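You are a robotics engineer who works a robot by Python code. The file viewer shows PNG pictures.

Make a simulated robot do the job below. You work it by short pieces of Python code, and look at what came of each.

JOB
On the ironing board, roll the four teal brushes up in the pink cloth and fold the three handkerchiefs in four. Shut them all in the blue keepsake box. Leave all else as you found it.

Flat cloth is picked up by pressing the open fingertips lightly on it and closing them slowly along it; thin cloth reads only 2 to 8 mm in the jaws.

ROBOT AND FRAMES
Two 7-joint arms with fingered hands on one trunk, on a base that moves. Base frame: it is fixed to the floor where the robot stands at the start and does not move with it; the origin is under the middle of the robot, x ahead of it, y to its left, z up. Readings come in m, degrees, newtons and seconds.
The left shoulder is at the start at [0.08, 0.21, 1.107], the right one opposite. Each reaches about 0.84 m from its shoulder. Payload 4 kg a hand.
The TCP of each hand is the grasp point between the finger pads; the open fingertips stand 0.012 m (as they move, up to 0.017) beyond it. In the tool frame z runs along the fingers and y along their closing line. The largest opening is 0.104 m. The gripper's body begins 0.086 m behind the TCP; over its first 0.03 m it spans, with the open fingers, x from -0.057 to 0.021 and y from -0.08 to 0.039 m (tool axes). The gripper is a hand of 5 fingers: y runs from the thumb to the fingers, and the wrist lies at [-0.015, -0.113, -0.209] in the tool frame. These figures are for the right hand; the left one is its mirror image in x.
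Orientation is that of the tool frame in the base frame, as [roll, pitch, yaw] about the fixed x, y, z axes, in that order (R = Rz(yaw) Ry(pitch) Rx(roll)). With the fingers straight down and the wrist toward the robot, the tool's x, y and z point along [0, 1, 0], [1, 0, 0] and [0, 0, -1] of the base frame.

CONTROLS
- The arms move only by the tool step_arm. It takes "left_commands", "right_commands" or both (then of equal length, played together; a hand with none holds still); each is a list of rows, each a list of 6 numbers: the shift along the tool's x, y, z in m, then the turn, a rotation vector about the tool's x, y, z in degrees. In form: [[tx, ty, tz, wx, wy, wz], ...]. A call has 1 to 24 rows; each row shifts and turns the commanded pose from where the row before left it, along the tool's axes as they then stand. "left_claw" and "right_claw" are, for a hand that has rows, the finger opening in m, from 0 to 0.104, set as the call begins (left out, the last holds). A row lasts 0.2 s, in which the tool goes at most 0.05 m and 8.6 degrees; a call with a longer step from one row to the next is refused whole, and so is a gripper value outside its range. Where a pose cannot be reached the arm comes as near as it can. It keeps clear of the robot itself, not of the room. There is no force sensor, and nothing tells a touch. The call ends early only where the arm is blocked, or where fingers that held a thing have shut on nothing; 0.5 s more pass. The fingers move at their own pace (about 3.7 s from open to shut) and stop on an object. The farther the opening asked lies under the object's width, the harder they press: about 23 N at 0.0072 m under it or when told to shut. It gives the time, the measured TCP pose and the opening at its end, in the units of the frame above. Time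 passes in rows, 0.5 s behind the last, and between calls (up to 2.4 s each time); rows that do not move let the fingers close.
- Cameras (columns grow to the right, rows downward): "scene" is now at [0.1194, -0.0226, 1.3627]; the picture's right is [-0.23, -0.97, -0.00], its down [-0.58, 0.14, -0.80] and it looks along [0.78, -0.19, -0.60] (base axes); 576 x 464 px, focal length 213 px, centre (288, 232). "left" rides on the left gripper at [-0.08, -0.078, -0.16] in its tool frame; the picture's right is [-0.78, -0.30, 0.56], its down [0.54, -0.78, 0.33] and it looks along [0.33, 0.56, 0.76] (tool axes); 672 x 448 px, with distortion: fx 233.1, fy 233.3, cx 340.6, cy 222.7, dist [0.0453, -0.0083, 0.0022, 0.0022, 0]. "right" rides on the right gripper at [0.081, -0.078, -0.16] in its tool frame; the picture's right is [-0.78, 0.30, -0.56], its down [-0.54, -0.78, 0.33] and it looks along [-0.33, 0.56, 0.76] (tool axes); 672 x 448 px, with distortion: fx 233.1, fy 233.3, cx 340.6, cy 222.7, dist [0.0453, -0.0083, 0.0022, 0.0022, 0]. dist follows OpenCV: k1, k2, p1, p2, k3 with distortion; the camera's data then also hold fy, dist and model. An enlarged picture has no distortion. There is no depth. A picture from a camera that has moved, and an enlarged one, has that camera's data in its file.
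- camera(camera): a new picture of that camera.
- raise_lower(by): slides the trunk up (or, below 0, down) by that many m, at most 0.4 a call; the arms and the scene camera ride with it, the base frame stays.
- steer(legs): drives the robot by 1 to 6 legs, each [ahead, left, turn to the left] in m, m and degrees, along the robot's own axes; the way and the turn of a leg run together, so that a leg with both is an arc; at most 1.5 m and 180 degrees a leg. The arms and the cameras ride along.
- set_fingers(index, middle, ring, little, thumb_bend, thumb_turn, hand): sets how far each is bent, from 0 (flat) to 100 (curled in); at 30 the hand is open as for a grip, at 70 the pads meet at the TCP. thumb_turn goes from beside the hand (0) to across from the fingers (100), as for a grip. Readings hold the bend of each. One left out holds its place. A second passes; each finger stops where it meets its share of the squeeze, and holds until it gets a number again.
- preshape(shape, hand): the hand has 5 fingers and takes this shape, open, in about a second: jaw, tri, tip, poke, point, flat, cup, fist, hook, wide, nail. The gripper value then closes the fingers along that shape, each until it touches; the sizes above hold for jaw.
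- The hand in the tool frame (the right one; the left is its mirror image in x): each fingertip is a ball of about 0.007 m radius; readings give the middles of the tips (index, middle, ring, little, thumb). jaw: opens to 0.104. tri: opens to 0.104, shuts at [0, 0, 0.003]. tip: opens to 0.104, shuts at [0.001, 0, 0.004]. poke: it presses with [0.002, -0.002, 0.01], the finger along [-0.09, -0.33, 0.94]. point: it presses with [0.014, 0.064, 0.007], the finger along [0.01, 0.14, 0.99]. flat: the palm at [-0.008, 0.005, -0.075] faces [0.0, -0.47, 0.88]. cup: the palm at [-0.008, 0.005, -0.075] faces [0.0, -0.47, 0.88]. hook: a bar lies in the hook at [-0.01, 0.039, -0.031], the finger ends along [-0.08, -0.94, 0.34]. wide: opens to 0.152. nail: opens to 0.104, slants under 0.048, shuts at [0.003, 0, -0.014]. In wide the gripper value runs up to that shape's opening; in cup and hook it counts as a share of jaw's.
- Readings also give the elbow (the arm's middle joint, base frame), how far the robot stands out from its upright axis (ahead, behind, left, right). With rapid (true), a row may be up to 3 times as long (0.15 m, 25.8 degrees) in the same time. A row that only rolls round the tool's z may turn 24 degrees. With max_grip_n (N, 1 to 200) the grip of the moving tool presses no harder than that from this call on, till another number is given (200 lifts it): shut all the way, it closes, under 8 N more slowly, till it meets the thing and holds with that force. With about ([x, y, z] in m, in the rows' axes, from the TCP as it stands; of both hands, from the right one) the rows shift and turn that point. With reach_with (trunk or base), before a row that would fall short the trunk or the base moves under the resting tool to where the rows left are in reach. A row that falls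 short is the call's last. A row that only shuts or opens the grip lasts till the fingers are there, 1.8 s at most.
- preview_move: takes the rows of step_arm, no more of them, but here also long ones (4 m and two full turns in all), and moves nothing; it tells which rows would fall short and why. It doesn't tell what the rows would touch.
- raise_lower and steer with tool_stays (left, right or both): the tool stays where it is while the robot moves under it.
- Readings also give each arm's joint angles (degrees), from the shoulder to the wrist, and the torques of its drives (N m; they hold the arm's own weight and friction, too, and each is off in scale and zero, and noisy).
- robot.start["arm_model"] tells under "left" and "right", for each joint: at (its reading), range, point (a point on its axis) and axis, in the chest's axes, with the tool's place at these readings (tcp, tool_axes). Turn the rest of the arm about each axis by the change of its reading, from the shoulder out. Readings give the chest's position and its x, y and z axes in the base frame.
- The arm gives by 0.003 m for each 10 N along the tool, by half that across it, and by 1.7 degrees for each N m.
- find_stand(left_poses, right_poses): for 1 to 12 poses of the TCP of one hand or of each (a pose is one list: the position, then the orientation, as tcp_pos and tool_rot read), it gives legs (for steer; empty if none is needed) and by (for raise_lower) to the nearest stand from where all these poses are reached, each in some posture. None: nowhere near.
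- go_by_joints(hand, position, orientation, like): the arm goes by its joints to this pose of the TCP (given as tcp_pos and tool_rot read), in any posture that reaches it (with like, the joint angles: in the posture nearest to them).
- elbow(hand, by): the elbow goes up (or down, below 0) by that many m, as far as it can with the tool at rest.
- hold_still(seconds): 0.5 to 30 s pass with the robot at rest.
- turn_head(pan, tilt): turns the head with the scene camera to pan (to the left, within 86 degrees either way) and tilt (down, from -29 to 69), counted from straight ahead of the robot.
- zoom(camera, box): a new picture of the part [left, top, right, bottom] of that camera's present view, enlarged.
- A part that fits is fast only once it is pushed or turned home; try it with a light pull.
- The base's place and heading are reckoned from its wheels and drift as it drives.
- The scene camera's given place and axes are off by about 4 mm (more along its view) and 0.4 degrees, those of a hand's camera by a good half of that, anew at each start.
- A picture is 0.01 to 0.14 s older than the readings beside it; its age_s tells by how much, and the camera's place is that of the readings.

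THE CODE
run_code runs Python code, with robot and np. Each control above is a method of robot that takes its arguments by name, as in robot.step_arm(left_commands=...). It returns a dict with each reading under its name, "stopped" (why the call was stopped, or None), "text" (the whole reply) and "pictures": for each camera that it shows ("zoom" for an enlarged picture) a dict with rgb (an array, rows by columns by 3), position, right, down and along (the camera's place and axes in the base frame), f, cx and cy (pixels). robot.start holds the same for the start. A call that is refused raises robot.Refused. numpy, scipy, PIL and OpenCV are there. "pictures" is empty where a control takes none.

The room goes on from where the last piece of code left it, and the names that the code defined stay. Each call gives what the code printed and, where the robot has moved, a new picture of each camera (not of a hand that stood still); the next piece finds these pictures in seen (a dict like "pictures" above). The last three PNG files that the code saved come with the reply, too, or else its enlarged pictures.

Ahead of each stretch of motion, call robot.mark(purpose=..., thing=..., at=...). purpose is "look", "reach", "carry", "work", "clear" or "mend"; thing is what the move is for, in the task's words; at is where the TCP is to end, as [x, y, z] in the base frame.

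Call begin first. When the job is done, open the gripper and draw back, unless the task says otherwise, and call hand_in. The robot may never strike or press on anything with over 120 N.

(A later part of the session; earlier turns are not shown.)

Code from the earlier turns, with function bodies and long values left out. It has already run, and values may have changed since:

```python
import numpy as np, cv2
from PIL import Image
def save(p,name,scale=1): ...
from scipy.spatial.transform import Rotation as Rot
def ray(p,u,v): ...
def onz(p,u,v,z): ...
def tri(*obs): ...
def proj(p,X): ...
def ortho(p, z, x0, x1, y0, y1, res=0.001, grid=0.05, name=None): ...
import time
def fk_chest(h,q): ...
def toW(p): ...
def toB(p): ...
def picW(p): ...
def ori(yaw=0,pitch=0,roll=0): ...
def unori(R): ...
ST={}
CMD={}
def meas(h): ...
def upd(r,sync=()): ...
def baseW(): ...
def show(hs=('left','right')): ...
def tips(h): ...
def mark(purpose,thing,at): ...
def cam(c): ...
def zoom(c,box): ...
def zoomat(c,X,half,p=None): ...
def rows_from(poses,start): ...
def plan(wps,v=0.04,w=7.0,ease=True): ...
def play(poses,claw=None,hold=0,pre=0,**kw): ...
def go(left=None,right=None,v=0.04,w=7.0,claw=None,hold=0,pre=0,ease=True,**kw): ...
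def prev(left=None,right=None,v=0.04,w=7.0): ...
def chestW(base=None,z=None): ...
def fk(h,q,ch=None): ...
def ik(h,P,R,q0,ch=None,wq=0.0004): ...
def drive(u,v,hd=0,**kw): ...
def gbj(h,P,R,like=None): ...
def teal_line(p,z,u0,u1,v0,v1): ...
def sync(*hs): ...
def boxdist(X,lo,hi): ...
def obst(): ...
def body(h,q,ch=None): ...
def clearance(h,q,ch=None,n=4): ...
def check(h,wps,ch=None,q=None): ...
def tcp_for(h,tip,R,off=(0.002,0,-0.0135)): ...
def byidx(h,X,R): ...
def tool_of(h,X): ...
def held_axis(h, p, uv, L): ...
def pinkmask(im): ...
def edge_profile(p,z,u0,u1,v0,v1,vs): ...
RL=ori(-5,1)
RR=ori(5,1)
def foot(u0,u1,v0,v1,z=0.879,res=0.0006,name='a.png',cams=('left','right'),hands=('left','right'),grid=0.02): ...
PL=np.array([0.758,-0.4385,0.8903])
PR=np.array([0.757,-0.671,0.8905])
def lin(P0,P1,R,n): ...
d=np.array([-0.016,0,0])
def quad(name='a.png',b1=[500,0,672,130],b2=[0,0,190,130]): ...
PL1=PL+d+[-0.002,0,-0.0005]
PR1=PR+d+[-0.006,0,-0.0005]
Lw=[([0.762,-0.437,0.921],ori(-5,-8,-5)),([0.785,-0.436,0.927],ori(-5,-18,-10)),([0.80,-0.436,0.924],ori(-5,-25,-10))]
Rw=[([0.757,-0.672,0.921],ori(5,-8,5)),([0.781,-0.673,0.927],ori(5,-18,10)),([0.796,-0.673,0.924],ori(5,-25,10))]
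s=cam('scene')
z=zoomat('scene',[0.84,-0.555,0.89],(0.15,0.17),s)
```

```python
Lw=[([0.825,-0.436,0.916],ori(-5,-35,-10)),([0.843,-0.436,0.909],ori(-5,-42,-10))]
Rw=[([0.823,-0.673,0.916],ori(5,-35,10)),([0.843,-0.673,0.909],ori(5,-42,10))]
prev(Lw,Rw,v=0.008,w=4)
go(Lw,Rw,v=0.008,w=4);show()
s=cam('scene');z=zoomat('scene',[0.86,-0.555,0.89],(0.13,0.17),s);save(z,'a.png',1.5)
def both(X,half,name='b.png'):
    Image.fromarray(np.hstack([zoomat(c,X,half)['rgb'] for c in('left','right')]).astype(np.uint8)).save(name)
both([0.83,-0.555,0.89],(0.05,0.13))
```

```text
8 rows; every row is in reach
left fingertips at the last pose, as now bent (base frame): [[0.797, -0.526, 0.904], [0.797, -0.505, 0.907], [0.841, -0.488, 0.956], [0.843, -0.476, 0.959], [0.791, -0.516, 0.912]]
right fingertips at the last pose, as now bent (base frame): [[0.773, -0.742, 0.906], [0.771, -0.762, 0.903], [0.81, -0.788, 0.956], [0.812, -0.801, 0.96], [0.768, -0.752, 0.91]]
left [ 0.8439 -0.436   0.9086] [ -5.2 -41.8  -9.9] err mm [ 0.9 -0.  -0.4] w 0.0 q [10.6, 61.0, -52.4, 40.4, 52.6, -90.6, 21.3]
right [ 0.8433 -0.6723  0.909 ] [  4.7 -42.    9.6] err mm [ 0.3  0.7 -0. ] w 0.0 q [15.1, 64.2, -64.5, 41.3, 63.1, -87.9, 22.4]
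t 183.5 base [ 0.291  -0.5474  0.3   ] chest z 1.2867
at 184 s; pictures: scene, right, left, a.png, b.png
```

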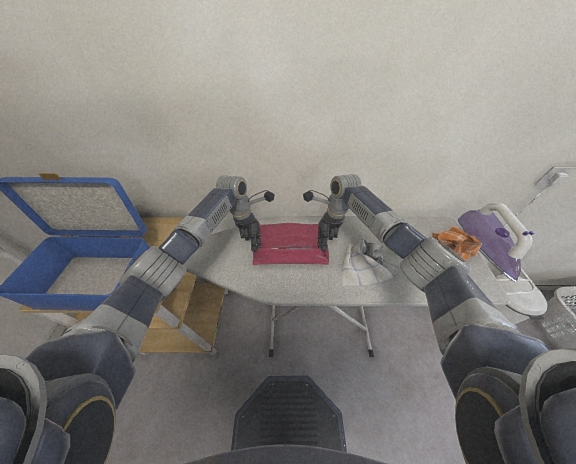

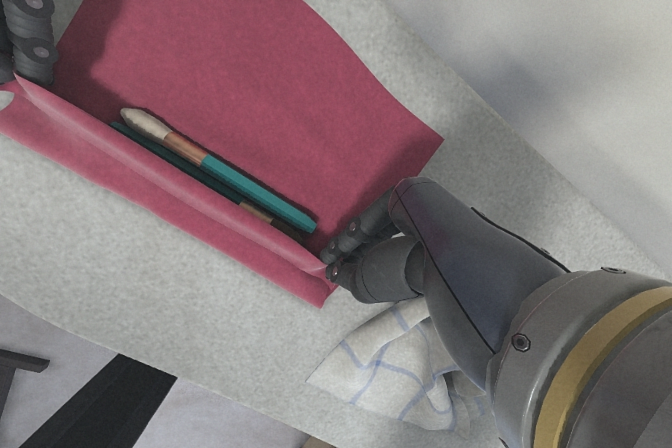

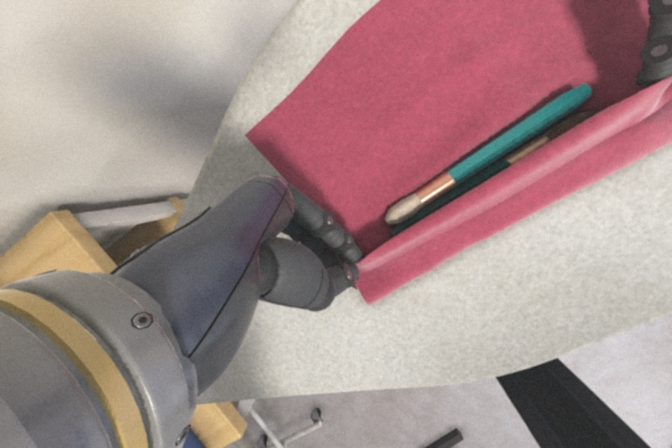

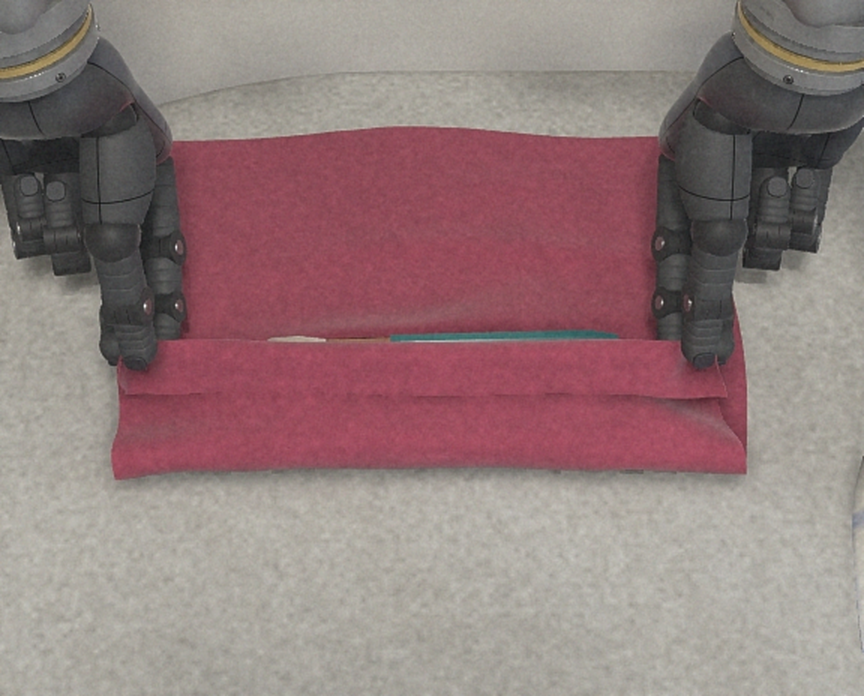

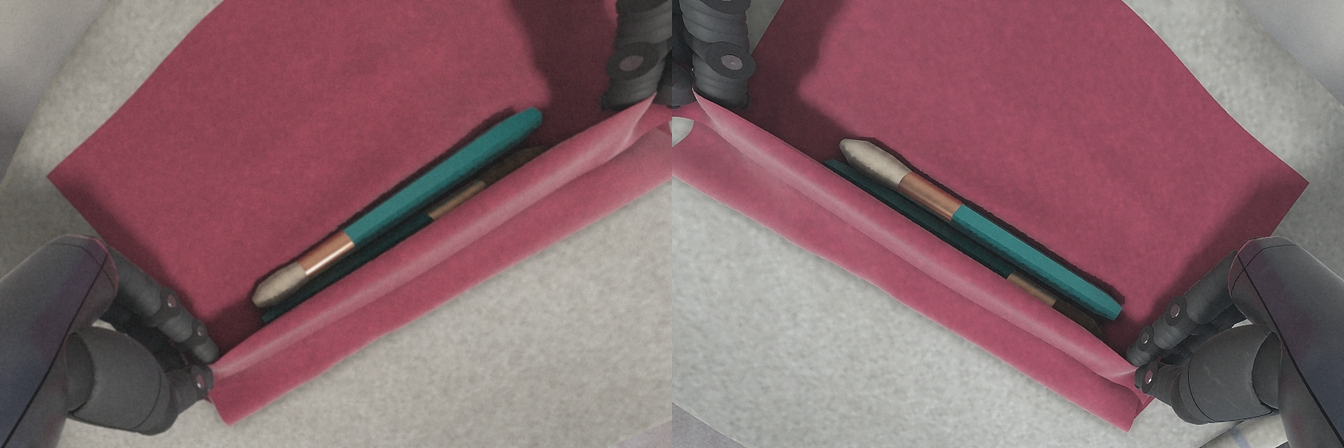

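```python
Lw=[([0.856,-0.436,0.908],ori(-5,-35,-10))];Rw=[([0.857,-0.673,0.908],ori(5,-35,10))]
go(Lw,Rw,v=0.006,w=4)
mark('clear','pink cloth',[0.86,-0.41,0.97])
go([CMD['left'][0]+[0,0,0.003]],[CMD['right'][0]+[0,0,0.003]],claw={'left':0.024,'right':0.024},max_grip_n=200,hold=4)
both([0.84,-0.555,0.89],(0.05,0.13),'b.png')
Lw=[([0.872,-0.432,0.932],ori(-5,-25,-10)),([0.86,-0.405,0.97],ori(-5,-20,-12))];Rw=[([0.873,-0.677,0.932],ori(5,-25,10)),([0.86,-0.70,0.97],ori(5,-20,12))]
go(Lw,Rw,v=[0.01,0.02],w=4);show()
s=cam('scene');z=zoomat('scene',[0.86,-0.555,0.89],(0.13,0.17),s);save(z,'a.png',1.5)
both([0.84,-0.555,0.89],(0.06,0.15),'c.png')
```

```text
left [ 0.8613 -0.4047  0.9694] [ -5.  -20.2 -11.9] err mm [ 1.3  0.3 -0.6] w 0.0251 q [27.6, 54.9, -54.1, 71.1, 46.5, -85.9, 26.1]
right [ 0.8602 -0.6996  0.9702] [  4.9 -20.2  11.6] err mm [0.2 0.4 0.2] w 0.0264 q [33.7, 61.3, -66.8, 71.7, 56.6, -80.5, 29.5]
t 188.0 base [ 0.291  -0.5474  0.3   ] chest z 1.2871
at 188 s; pictures: scene, right, left, b.png, a.png, c.png
```

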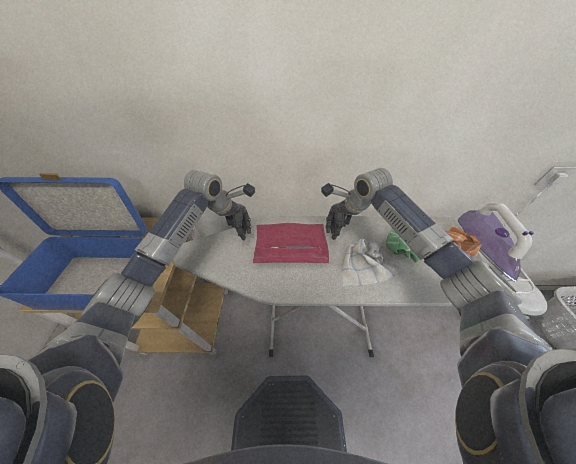

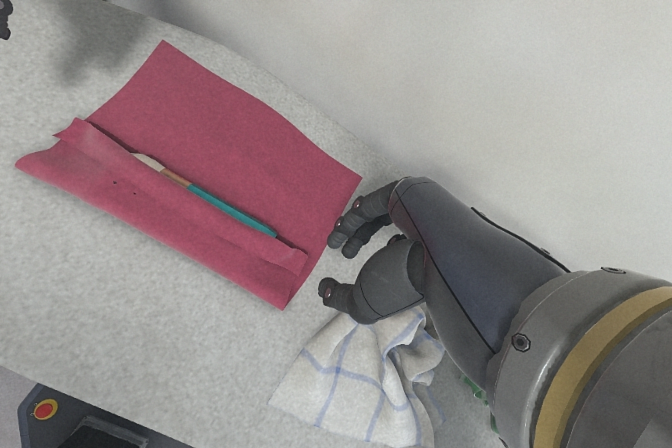

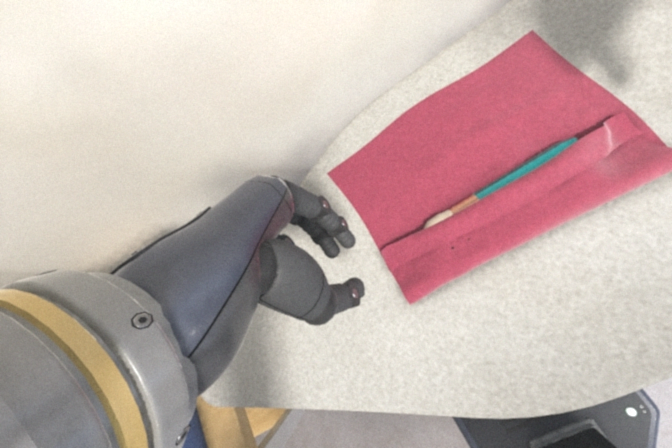

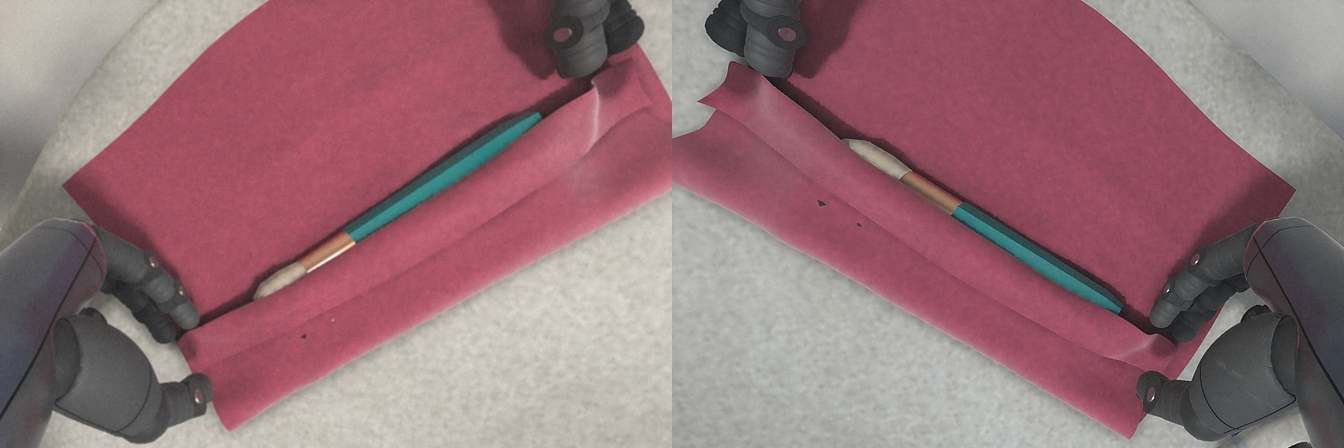

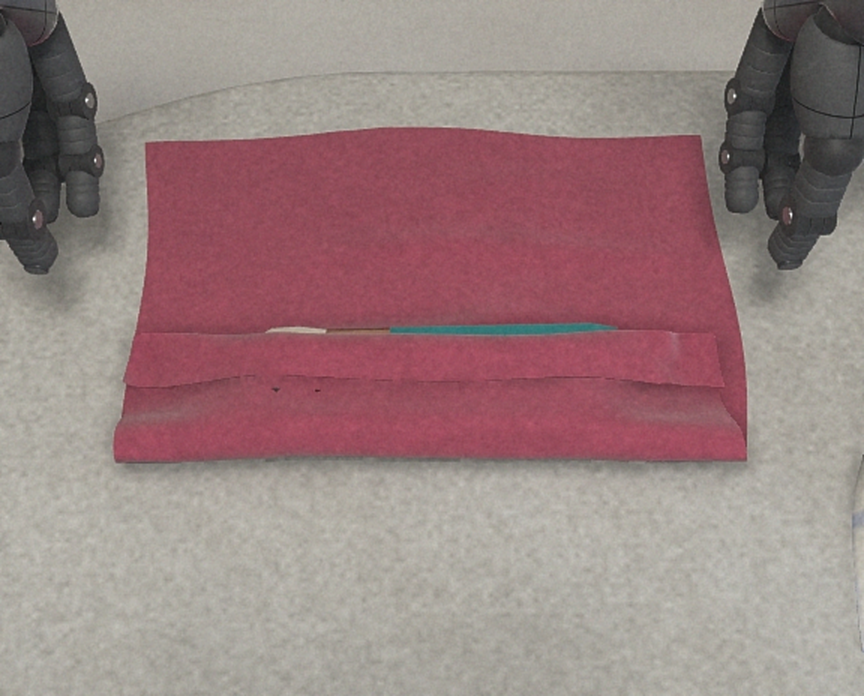

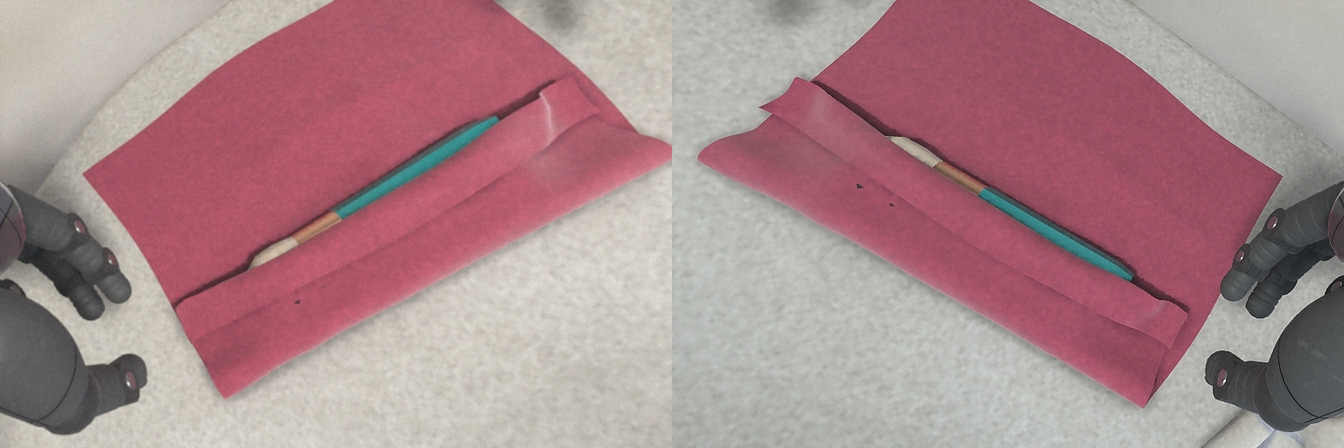

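```python
from scipy.ndimage import gaussian_filter,uniform_filter
import PIL.ImageDraw
def mosaic_gray(ps,z,u0,u1,v0,v1,res):
    acc=None
    for p in ps:
        im=ortho(p,z,u0,u1,v0,v1,res=res,grid=0).astype(np.float32).sum(2)
        val=cv2.erode((im>0).astype(np.uint8),np.ones((5,5),np.uint8))>0
        if acc is None: acc=np.where(val,im,0)
        else: acc=np.where((acc==0)&val,im,acc)
    return acc
def hmap(pa,pb,u0,u1,v0,v1,zs,res=0.0005,win=(4,10),hp=5):
    sc=[]
    for z in zs:
        a=mosaic_gray(pa,z,u0,u1,v0,v1,res);b=mosaic_gray(pb,z,u0,u1,v0,v1,res);val=(a>0)&(b>0)
        def f(x):
            x=np.log(x+20);x=gaussian_filter(x,1.0)-gaussian_filter(x,hp);return x/np.sqrt(gaussian_filter(x*x,3)+1e-5)
        a=f(a);b=f(b);g=lambda x:gaussian_filter(x,win)
        sc.append(np.where(val,g(a*b)/np.sqrt(g(a*a)*g(b*b)+1e-9),-1))
    sc=np.array(sc);return np.array(zs)[sc.argmax(0)],sc.max(0),sc
pa=[zoomat('left',[0.84,-0.555,0.89],(0.07,0.07))];pb=[zoomat('right',[0.84,-0.555,0.89],(0.07,0.07))]
t0=time.time();zs=np.arange(0.872,0.92,0.001)
H,Q,sc=hmap(pa,pb,0.76,0.91,-0.62,-0.49,zs,win=(2,25));print(time.time()-t0)
for i in range(0,300,6):
    pr_=sc[:,i,40:220].mean(1);print('%.3f z=%.3f q=%.2f'%(0.91-i*0.0005,zs[pr_.argmax()],pr_.max()),end=' | ')
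ims=[ortho(cam(c),0.895,0.76,0.91,-0.72,-0.39,res=0.0004,grid=0.02) for c in('left','right')]
Image.fromarray(np.vstack(ims)).save('a.png')
```

```text
1.689084529876709
0.910 z=0.884 q=0.54 | 0.907 z=0.883 q=0.59 | 0.904 z=0.883 q=0.62 | 0.901 z=0.883 q=0.56 | 0.898 z=0.883 q=0.60 | 0.895 z=0.883 q=0.65 | 0.892 z=0.883 q=0.65 | 0.889 z=0.883 q=0.61 | 0.886 z=0.884 q=0.53 | 0.883 z=0.884 q=0.56 | 0.880 z=0.884 q=0.58 | 0.877 z=0.884 q=0.63 | 0.874 z=0.884 q=0.75 | 0.871 z=0.885 q=0.96 | 0.868 z=0.882 q=0.96 | 0.865 z=0.894 q=0.93 | 0.862 z=0.896 q=0.97 | 0.859 z=0.920 q=0.84 | 0.856 z=0.901 q=0.79 | 0.853 z=0.903 q=0.65 | 0.850 z=0.904 q=0.69 | 0.847 z=0.904 q=0.72 | 0.844 z=0.903 q=0.78 | 0.841 z=0.902 q=0.72 | 0.838 z=0.901 q=0.75 | 0.835 z=0.900 q=0.84 | 0.832 z=0.899 q=0.92 | 0.829 z=0.899 q=0.80 | 0.826 z=0.900 q=0.71 | 0.823 z=0.900 q=0.69 | 0.820 z=0.901 q=0.70 | 0.817 z=0.901 q=0.74 | 0.814 z=0.902 q=0.70 | 0.811 z=0.902 q=0.77 | 0.808 z=0.900 q=0.86 | 0.805 z=0.898 q=0.79 | 0.802 z=0.887 q=0.68 | 0.799 z=0.883 q=0.78 | 0.796 z=0.883 q=0.94 | 0.793 z=0.883 q=0.92 | 0.790 z=0.884 q=0.88 | 0.787 z=0.883 q=0.86 | 0.784 z=0.883 q=0.88 | 0.781 z=0.884 q=0.86 | 0.778 z=0.884 q=0.88 | 0.775 z=0.884 q=0.90 | 0.772 z=0.884 q=0.91 | 0.769 z=0.884 q=0.89 | 0.766 z=0.884 q=0.87 | 0.763 z=0.884 q=0.83 |
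at 188 s; pictures: a.png
```

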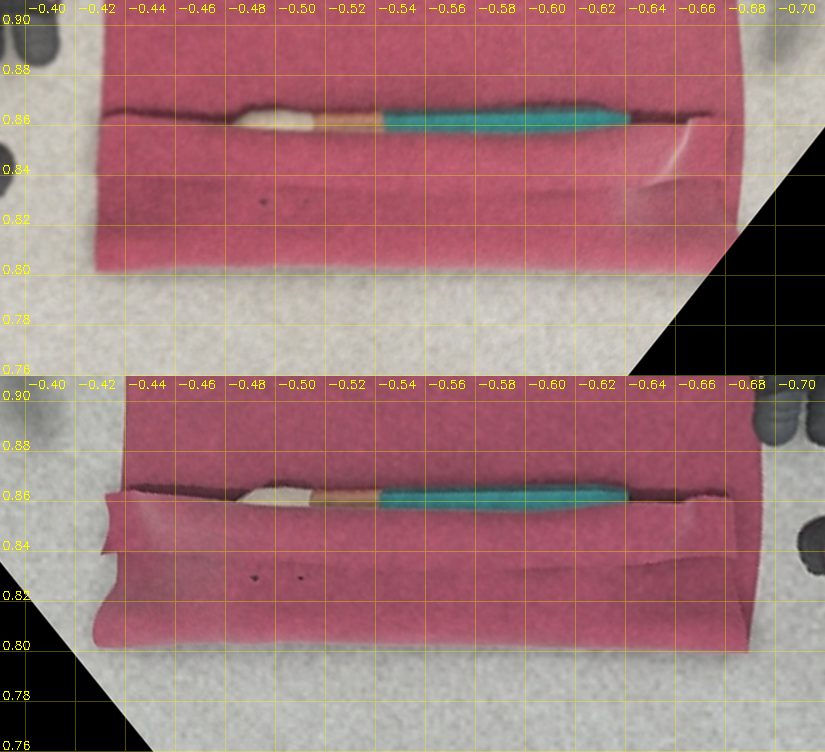

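```python
mark('reach','pink cloth',[0.74,-0.50,0.92])
go([([0.79,-0.41,0.975],ori(-12,0,-4))],[([0.79,-0.70,0.975],ori(12,0,4))],v=0.025,w=6)
upd(robot.preshape(shape='flat',hand='left'));upd(robot.preshape(shape='flat',hand='right'))
for h in('left','right'):print(ST[h+'_fingertips'],ST[h+'_bend'])
show()
```

```text
[[-0.0123, 0.0963, -0.0244], [0.0098, 0.1057, -0.0188], [0.0333, 0.0978, -0.024], [0.0542, 0.0756, -0.0358], [-0.0397, 0.0577, -0.0469]] [0.0, 0.0, 0.0, 0.0, 70.0, 0.0]
[[0.012, 0.0933, -0.022], [-0.0112, 0.0989, -0.0118], [-0.032, 0.0914, -0.0176], [-0.0581, 0.066, -0.0272], [0.0446, 0.054, -0.0465]] [3.0, 5.0, 5.0, 15.0, 34.0, 21.0]
left [ 0.7908 -0.4101  0.974 ] [-11.9  -0.   -3.9] err mm [ 0.8 -0.1 -1. ] w 0.0 q [47.2, 36.3, -68.5, 105.5, 26.7, -79.3, 22.7]
right [ 0.7897 -0.7     0.9754] [12.2 -0.   3.8] err mm [-0.3  0.   0.4] w 0.0961 q [55.6, 48.0, -81.4, 106.1, 35.3, -72.8, 30.2]
t 191.4 base [ 0.291  -0.5474  0.3   ] chest z 1.2872
at 191 s; pictures: scene, right, left
```

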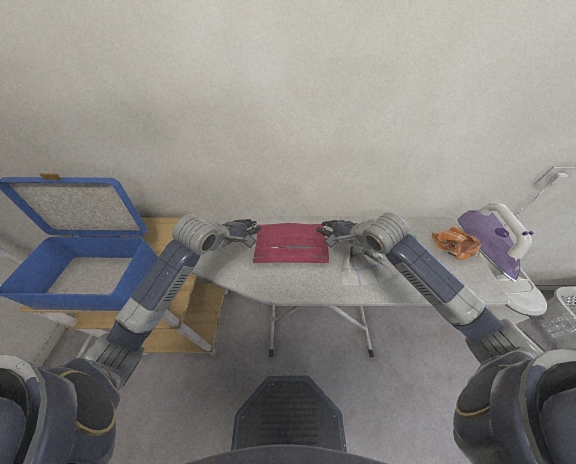

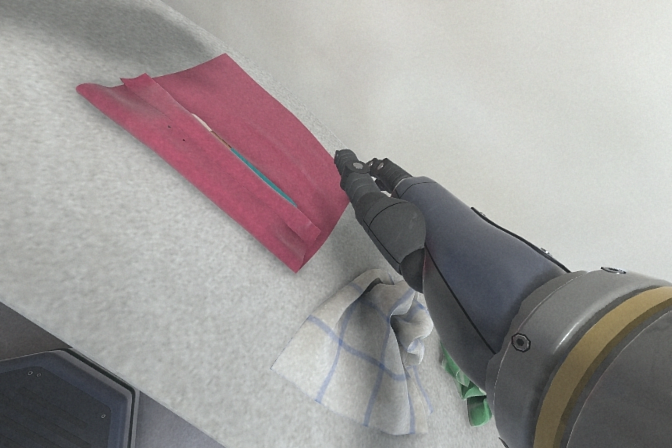

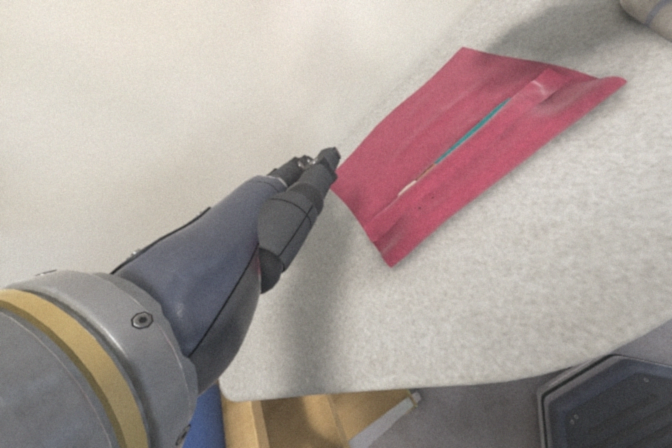

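```python
def flatR(h,yaw=18,tilt=0,roll=0):
    sg=1 if h=='right' else -1
    return Rot.from_euler('x',sg*roll,degrees=True).as_matrix()@Rot.from_euler('y',tilt,degrees=True).as_matrix()@ori(sg*yaw,28.1)
MID=(-0.0098,0.1057,-0.0188)
def bymid(h,X,R): return (tcp_for(h,X,R,MID),R)
VC=-0.555
def two(u,z,dv=0.055,yaw=18,tilt=0,roll=0,du=0):
    return bymid('left',[u+du,VC+dv,z],flatR('left',yaw,tilt,roll)),bymid('right',[u-du,VC-dv,z],flatR('right',yaw,tilt,roll))
def go2(L,**kw): return go([a for a,b in L],[b for a,b in L],**kw)
def prev2(L,**kw): return prev([a for a,b in L],[b for a,b in L],**kw)
sync()
L=[two(0.838,0.94,tilt=12),two(0.84,0.915,tilt=10),two(0.842,0.9045,tilt=10)]
prev2(L)
go2(L,v=[0.025,0.012,0.005],w=6);show();print(tips('left'),tips('right'))
mark('work','pink cloth',L[-1][1][0]+[0.04,0,0])
go2([two(0.864,0.9045,tilt=10)],v=0.005);show()
s=cam('scene');z=zoomat('scene',[0.85,-0.555,0.89],(0.10,0.16),s);save(z,'a.png',1.5)
both([0.84,-0.555,0.89],(0.05,0.14),'b.png')
```

```text
6 rows; every row is in reach
left fingertips at the last pose, as now bent (base frame): [[0.77, -0.596, 0.908], [0.789, -0.58, 0.905], [0.789, -0.555, 0.906], [0.776, -0.526, 0.909], [0.719, -0.603, 0.919]]
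right fingertips at the last pose, as now bent (base frame): [[0.762, -0.67, 0.905], [0.775, -0.69, 0.896], [0.771, -0.713, 0.898], [0.75, -0.743, 0.898], [0.712, -0.648, 0.917]]
left [ 0.7483 -0.4832  0.8539] [-17.   18.5  -3.2] err mm [-0.1  0.1  0.3] w 0.0 q [87.7, 21.6, -125.4, 99.8, -9.4, -35.9, 36.7]
right [ 0.7486 -0.6261  0.8534] [16.4 18.4  3.5] err mm [ 0.1  0.6 -0.2] w 0.0 q [85.6, 26.7, -125.0, 100.5, -8.9, -34.9, 41.9]
t 194.1 base [ 0.291  -0.5474  0.3   ] chest z 1.2868
[[ 0.8249 -0.518   0.9082]
 [ 0.8418 -0.5005  0.9047]
 [ 0.8404 -0.4752  0.9059]
 [ 0.8234 -0.4475  0.9089]
 [ 0.775  -0.5301  0.9187]] [[ 0.8261 -0.5927  0.9074]
 [ 0.8423 -0.6102  0.9054]
 [ 0.8399 -0.6354  0.9045]
 [ 0.8225 -0.664   0.9081]
 [ 0.775  -0.5803  0.9181]]
left [ 0.7702 -0.4833  0.8536] [-17.   18.5  -3.2] err mm [-0.2 -0.1 -0. ] w 0.0 q [80.7, 19.1, -115.4, 96.5, -4.9, -35.5, 30.7]
right [ 0.7705 -0.6262  0.8539] [16.4 18.3  3.5] err mm [0.  0.6 0.3] w 0.0 q [78.4, 25.7, -116.2, 97.3, -4.6, -34.8, 38.1]
t 195.6 base [ 0.291  -0.5474  0.3   ] chest z 1.2868
at 196 s; pictures: scene, right, left, a.png, b.png
```

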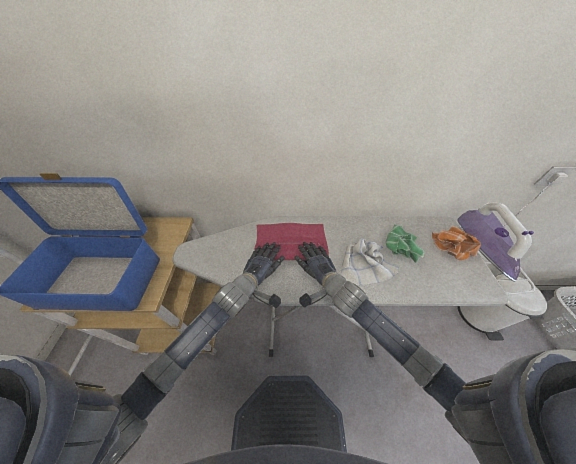

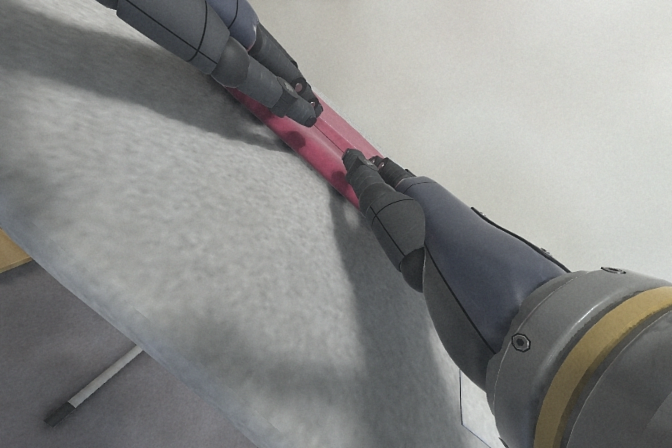

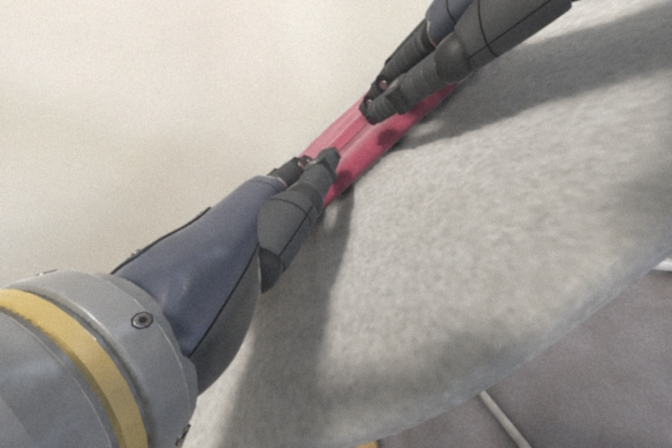

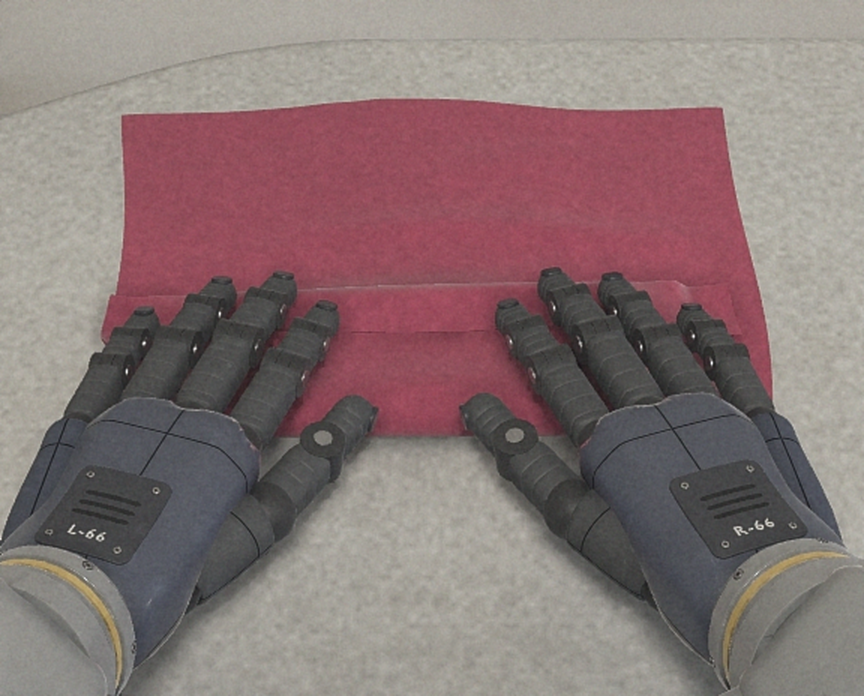

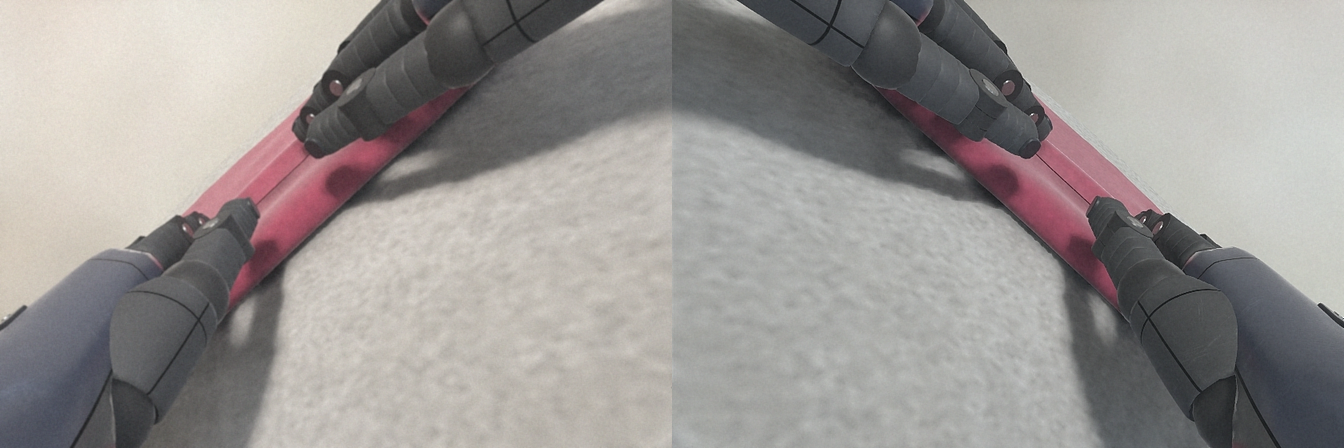

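```python
def top(u0,u1,v0,v1,z=0.895,res=0.0005,name='a.png',grid=0.02,gain=1.0):
    s=cam('scene');zz=zoomat('scene',[(u0+u1)/2,(v0+v1)/2,z],((u1-u0)/2,(v1-v0)/2),s)
    zz=dict(zz);zz['position']=zz['position']+SB
    return ortho(zz,z,u0,u1,v0,v1,res=res,grid=grid,name=name),zz
SB=np.array([0.008,-0.003,0.0])
top(0.76,1.03,-0.72,-0.39,res=0.00035);
```

```text
at 196 s; pictures: a.png
```

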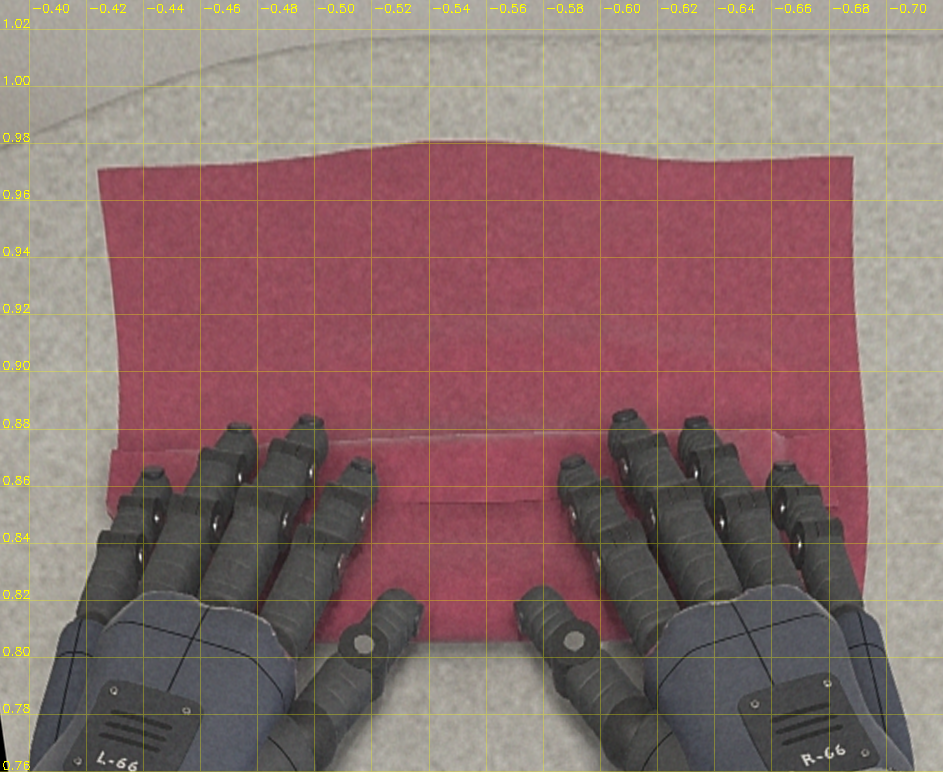

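```python
go2([two(0.881,0.9035,tilt=8)],v=0.005);show()
mark('reach','pink cloth with the brushes',[0.85,-0.565,0.893])
L=[two(0.879,0.925,tilt=10),two(0.86,0.97,dv=0.10,tilt=20)]
go([L[0][0],L[1][0],([0.76,-0.37,0.95],ori(-12,5,-8))],[L[0][1],L[1][1],([0.82,-0.64,0.965],ori(3,0,0))],v=[0.012,0.025,0.03],w=7)
upd(robot.preshape(shape='tri',hand='right'));show()
top(0.76,1.03,-0.72,-0.39,res=0.00035)
both([0.85,-0.555,0.89],(0.06,0.15),'b.png')
```

```text
left [ 0.789  -0.4836  0.8491] [-17.2  20.1  -2.6] err mm [-0.3 -0.4 -0.3] w 0.0 q [75.6, 17.0, -108.4, 92.6, -4.7, -32.4, 27.8]
right [ 0.7892 -0.6259  0.849 ] [16.7 20.3  2.8] err mm [-0.   0.9 -0.4] w 0.0 q [74.8, 24.0, -111.4, 93.3, -5.7, -31.4, 36.9]
t 197.0 base [ 0.291  -0.5474  0.3   ] chest z 1.2868
left [ 0.7605 -0.3699  0.95  ] [-12.4   4.9  -8. ] err mm [0.5 0.1 0. ] w 0.0 q [75.7, 35.3, -89.7, 110.9, 33.8, -64.5, 16.6]
right [ 0.8201 -0.6395  0.9648] [ 2.8 -0.2 -0.1] err mm [ 0.1  0.5 -0.2] w 0.0977 q [34.6, 50.2, -78.2, 97.3, 22.4, -79.7, 49.9]
t 200.5 base [ 0.291  -0.5474  0.3   ] chest z 1.2872
at 201 s; pictures: scene, right, left, a.png, b.png
```

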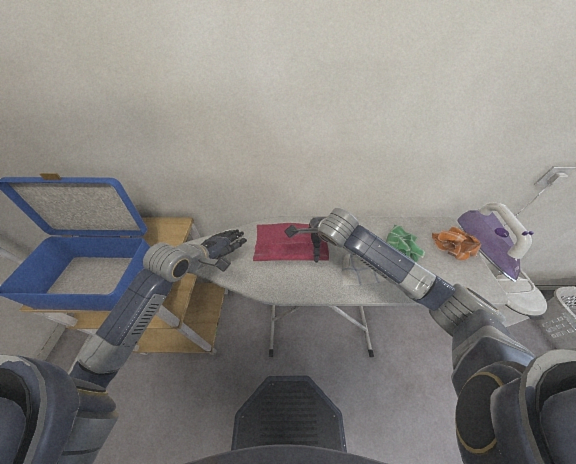

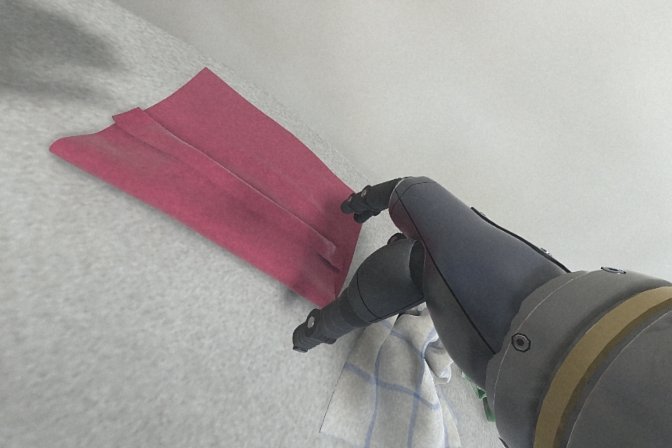

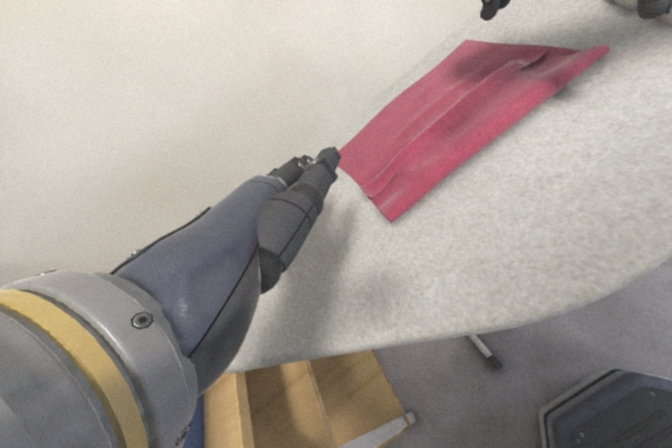

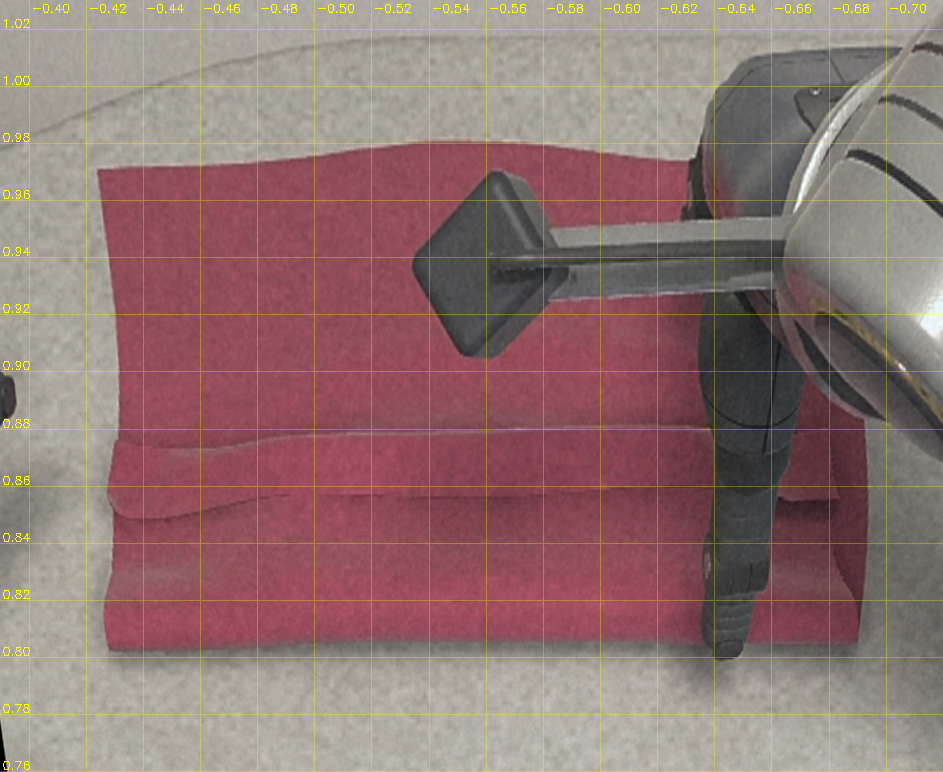

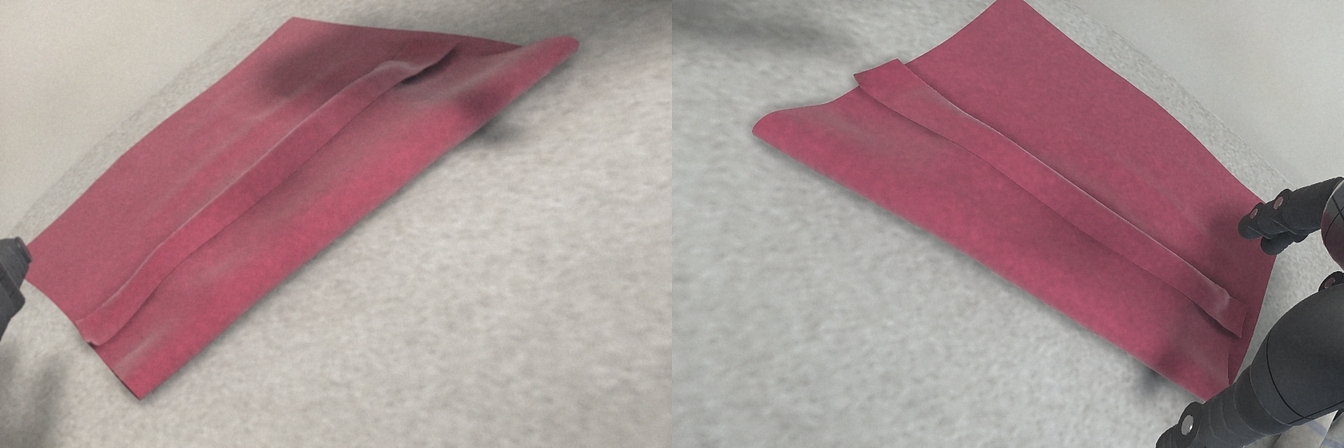

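```python
def profile(u0,u1,vc,half=0.03,z0=0.872,z1=0.935,cams=('left','right'),step=0.003,ps=None,name='p.png'):
    X=[(u0+u1)/2,vc,0.89];hh=((u1-u0)/2+0.01,half+0.03)
    pa,pb=ps or [[zoomat(c,X,hh)] for c in cams]
    zs=np.arange(z0,z1,0.001);res=0.0005
    H,Q,sc=hmap(pa,pb,u0,u1,vc-half,vc+half,zs,res=res,win=(2,20))
    M=sc[:,:,10:-10].mean(2)
    print(' '.join('%.3f:%.3f(%.1f)'%(u1-i*res,zs[M[:,i].argmax()],M[:,i].max()) for i in range(0,M.shape[1],int(step/res))))
    im=np.clip(M[::-1,::-1]*300,0,255).astype(np.uint8);im=cv2.resize(im,None,fx=4,fy=8,interpolation=cv2.INTER_NEAREST);im=cv2.cvtColor(im,cv2.COLOR_GRAY2RGB)
    for u in np.arange(np.ceil(u0*100)/100,u1,0.01):
        c=int((u-u0)/res*4);cv2.line(im,(c,0),(c,10),(255,255,0),1);cv2.putText(im,'%.2f'%u,(c-14,24),0,0.4,(255,255,0),1)
    for z in np.arange(0.88,z1,0.01):
        r_=int((zs[-1]-z)/0.001*8+4);cv2.line(im,(0,r_),(12,r_),(255,255,0),1);cv2.putText(im,'%.2f'%z,(14,r_+4),0,0.4,(255,255,0),1)
    Image.fromarray(im).save(name)
profile(0.79,0.91,-0.555,z1=0.915)
```

```text
0.910:0.885(0.5) 0.907:0.884(0.5) 0.904:0.885(0.5) 0.901:0.884(0.5) 0.898:0.885(0.5) 0.895:0.885(0.3) 0.892:0.885(0.4) 0.889:0.888(0.5) 0.886:0.890(0.5) 0.883:0.891(0.8) 0.880:0.894(0.5) 0.877:0.915(0.2) 0.874:0.906(0.2) 0.871:0.905(0.8) 0.868:0.906(0.6) 0.865:0.882(0.4) 0.862:0.905(0.5) 0.859:0.902(0.5) 0.856:0.898(0.6) 0.853:0.899(0.9) 0.850:0.901(0.8) 0.847:0.898(0.5) 0.844:0.899(0.5) 0.841:0.899(0.5) 0.838:0.900(0.4) 0.835:0.901(0.4) 0.832:0.901(0.4) 0.829:0.902(0.5) 0.826:0.902(0.5) 0.823:0.903(0.5) 0.820:0.872(0.6) 0.817:0.877(0.8) 0.814:0.881(0.8) 0.811:0.882(0.9) 0.808:0.883(0.8) 0.805:0.883(0.7) 0.802:0.884(0.7) 0.799:0.883(0.6) 0.796:0.884(0.7) 0.793:0.884(0.7)
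at 201 s; pictures: p.png
```

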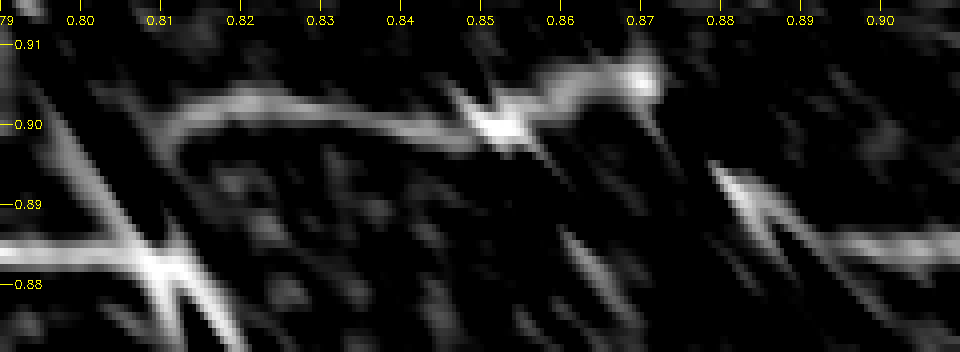

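```python
mark('mend','pink cloth hem',[0.849,-0.445,0.892])
upd(robot.preshape(shape='tri',hand='left'));sync()
RL=ori(0,1,-5);RR=ori(0,1,5)
PL=np.array([0.849,-0.445,0.8915]);PR=np.array([0.85,-0.666,0.892])
Lw=[(PL+[-0.03,0.03,0.06],RL),PL+[0,0,0.028]];Rw=[(PR+[-0.01,0.0,0.06],RR),PR+[0,0,0.028]]
prev(Lw,Rw)
go(Lw,Rw,v=[0.012,0.005],claw={'left':0.02,'right':0.02},hold=3);show()
foot(0.78,0.92,-0.72,-0.39,z=0.887,res=0.0005)
```

```text
5 rows; every row is in reach
left fingertips at the last pose, as now bent (base frame): [[0.859, -0.541, 0.919], [0.864, -0.523, 0.916], [0.797, -0.496, 0.969], [0.797, -0.484, 0.973], [0.747, -0.528, 0.917]]
right fingertips at the last pose, as now bent (base frame): [[0.84, -0.742, 0.919], [0.841, -0.759, 0.917], [0.77, -0.774, 0.973], [0.768, -0.786, 0.979], [0.723, -0.74, 0.917]]
left [ 0.8497 -0.4446  0.9195] [ 0.2  0.9 -4.9] err mm [ 0.7  0.4 -0. ] w 0.0198 q [34.8, 41.9, -73.3, 88.5, 17.7, -68.7, 45.7]
right [ 0.8508 -0.6663  0.9194] [0.  1.  4.9] err mm [ 0.8 -0.3 -0.6] w 0.0211 q [39.9, 45.4, -78.9, 89.2, 21.7, -66.3, 46.8]
t 206.2 base [ 0.291  -0.5474  0.3   ] chest z 1.2867
at 206 s; pictures: scene, right, left, a.png
```

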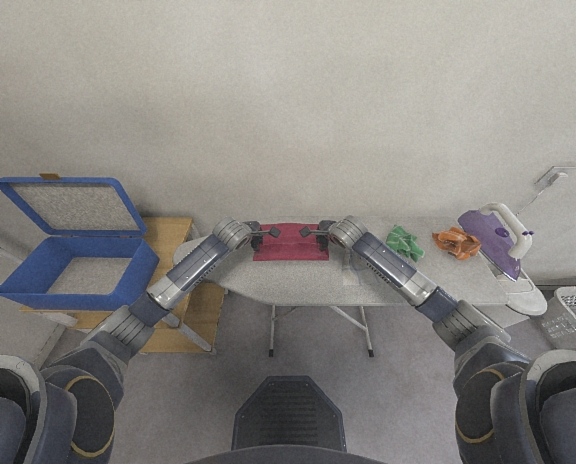

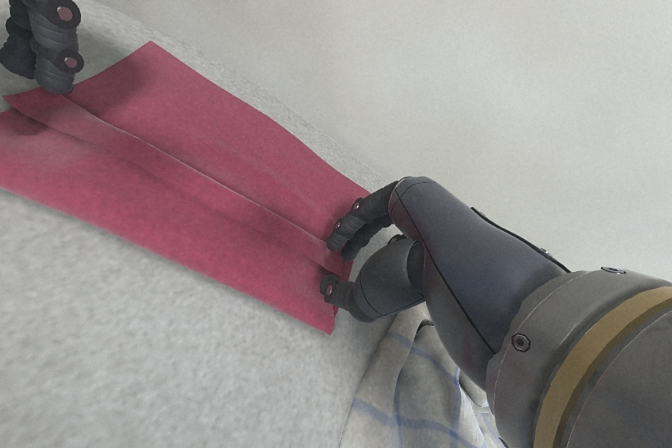

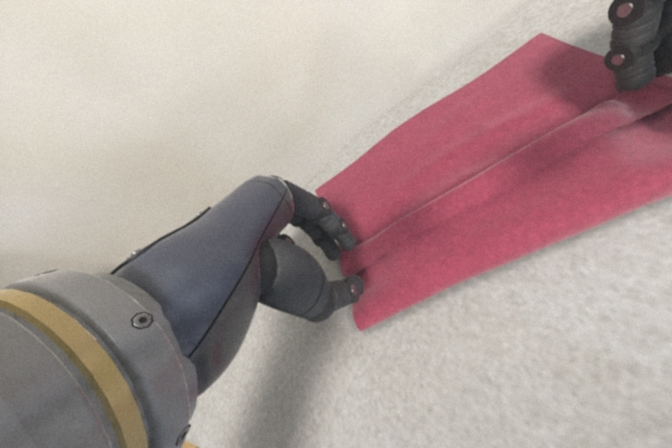

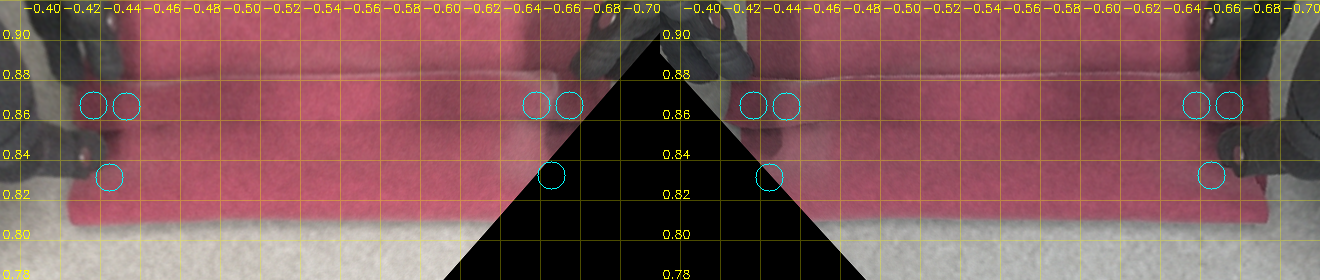

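```python
sync()
PL=np.array([0.846,-0.4445,0.8918]);PR=np.array([0.847,-0.668,0.8922])
go([(PL+[0,0,0.008],RL),PL],[(PR+[0,0,0.008],RR),PR],v=[0.01,0.004]);show()
mark('mend','pink cloth hem',PL+[0.026,0.004,0])
play({'left':lin(PL,PL+[0.026,0.004,-0.0005],RL,9),'right':lin(PR,PR+[0.026,-0.004,-0.0005],RR,9)},claw={'left':0.07,'right':0.07},max_grip_n=200,hold=1);show()
both([0.86,-0.555,0.89],(0.06,0.15),'b.png')
top(0.78,1.0,-0.72,-0.39,res=0.0004);
```

```text
left [ 0.8458 -0.4448  0.8925] [ 0.2  1.  -4.9] err mm [-0.2 -0.3  0.7] w 0.0198 q [35.8, 38.7, -74.8, 86.3, 14.9, -64.9, 45.5]
right [ 0.8467 -0.6675  0.8931] [-0.   1.2  5.2] err mm [-0.3  0.5  0.9] w 0.0211 q [41.6, 42.0, -80.7, 87.3, 18.9, -62.3, 46.3]
t 207.8 base [ 0.291  -0.5474  0.3   ] chest z 1.2867
left [ 0.8714 -0.4407  0.892 ] [ 0.2  0.9 -4.9] err mm [-0.6 -0.2  0.7] w 0.0431 q [32.5, 42.6, -73.1, 80.3, 18.5, -62.1, 45.0]
right [ 0.8725 -0.6716  0.8921] [-0.1  1.   5.3] err mm [-0.5  0.4  0.4] w 0.0707 q [37.7, 45.6, -78.5, 81.1, 22.4, -59.6, 45.4]
t 210.3 base [ 0.291  -0.5474  0.3   ] chest z 1.2869
at 210 s; pictures: scene, right, left, b.png, a.png
```

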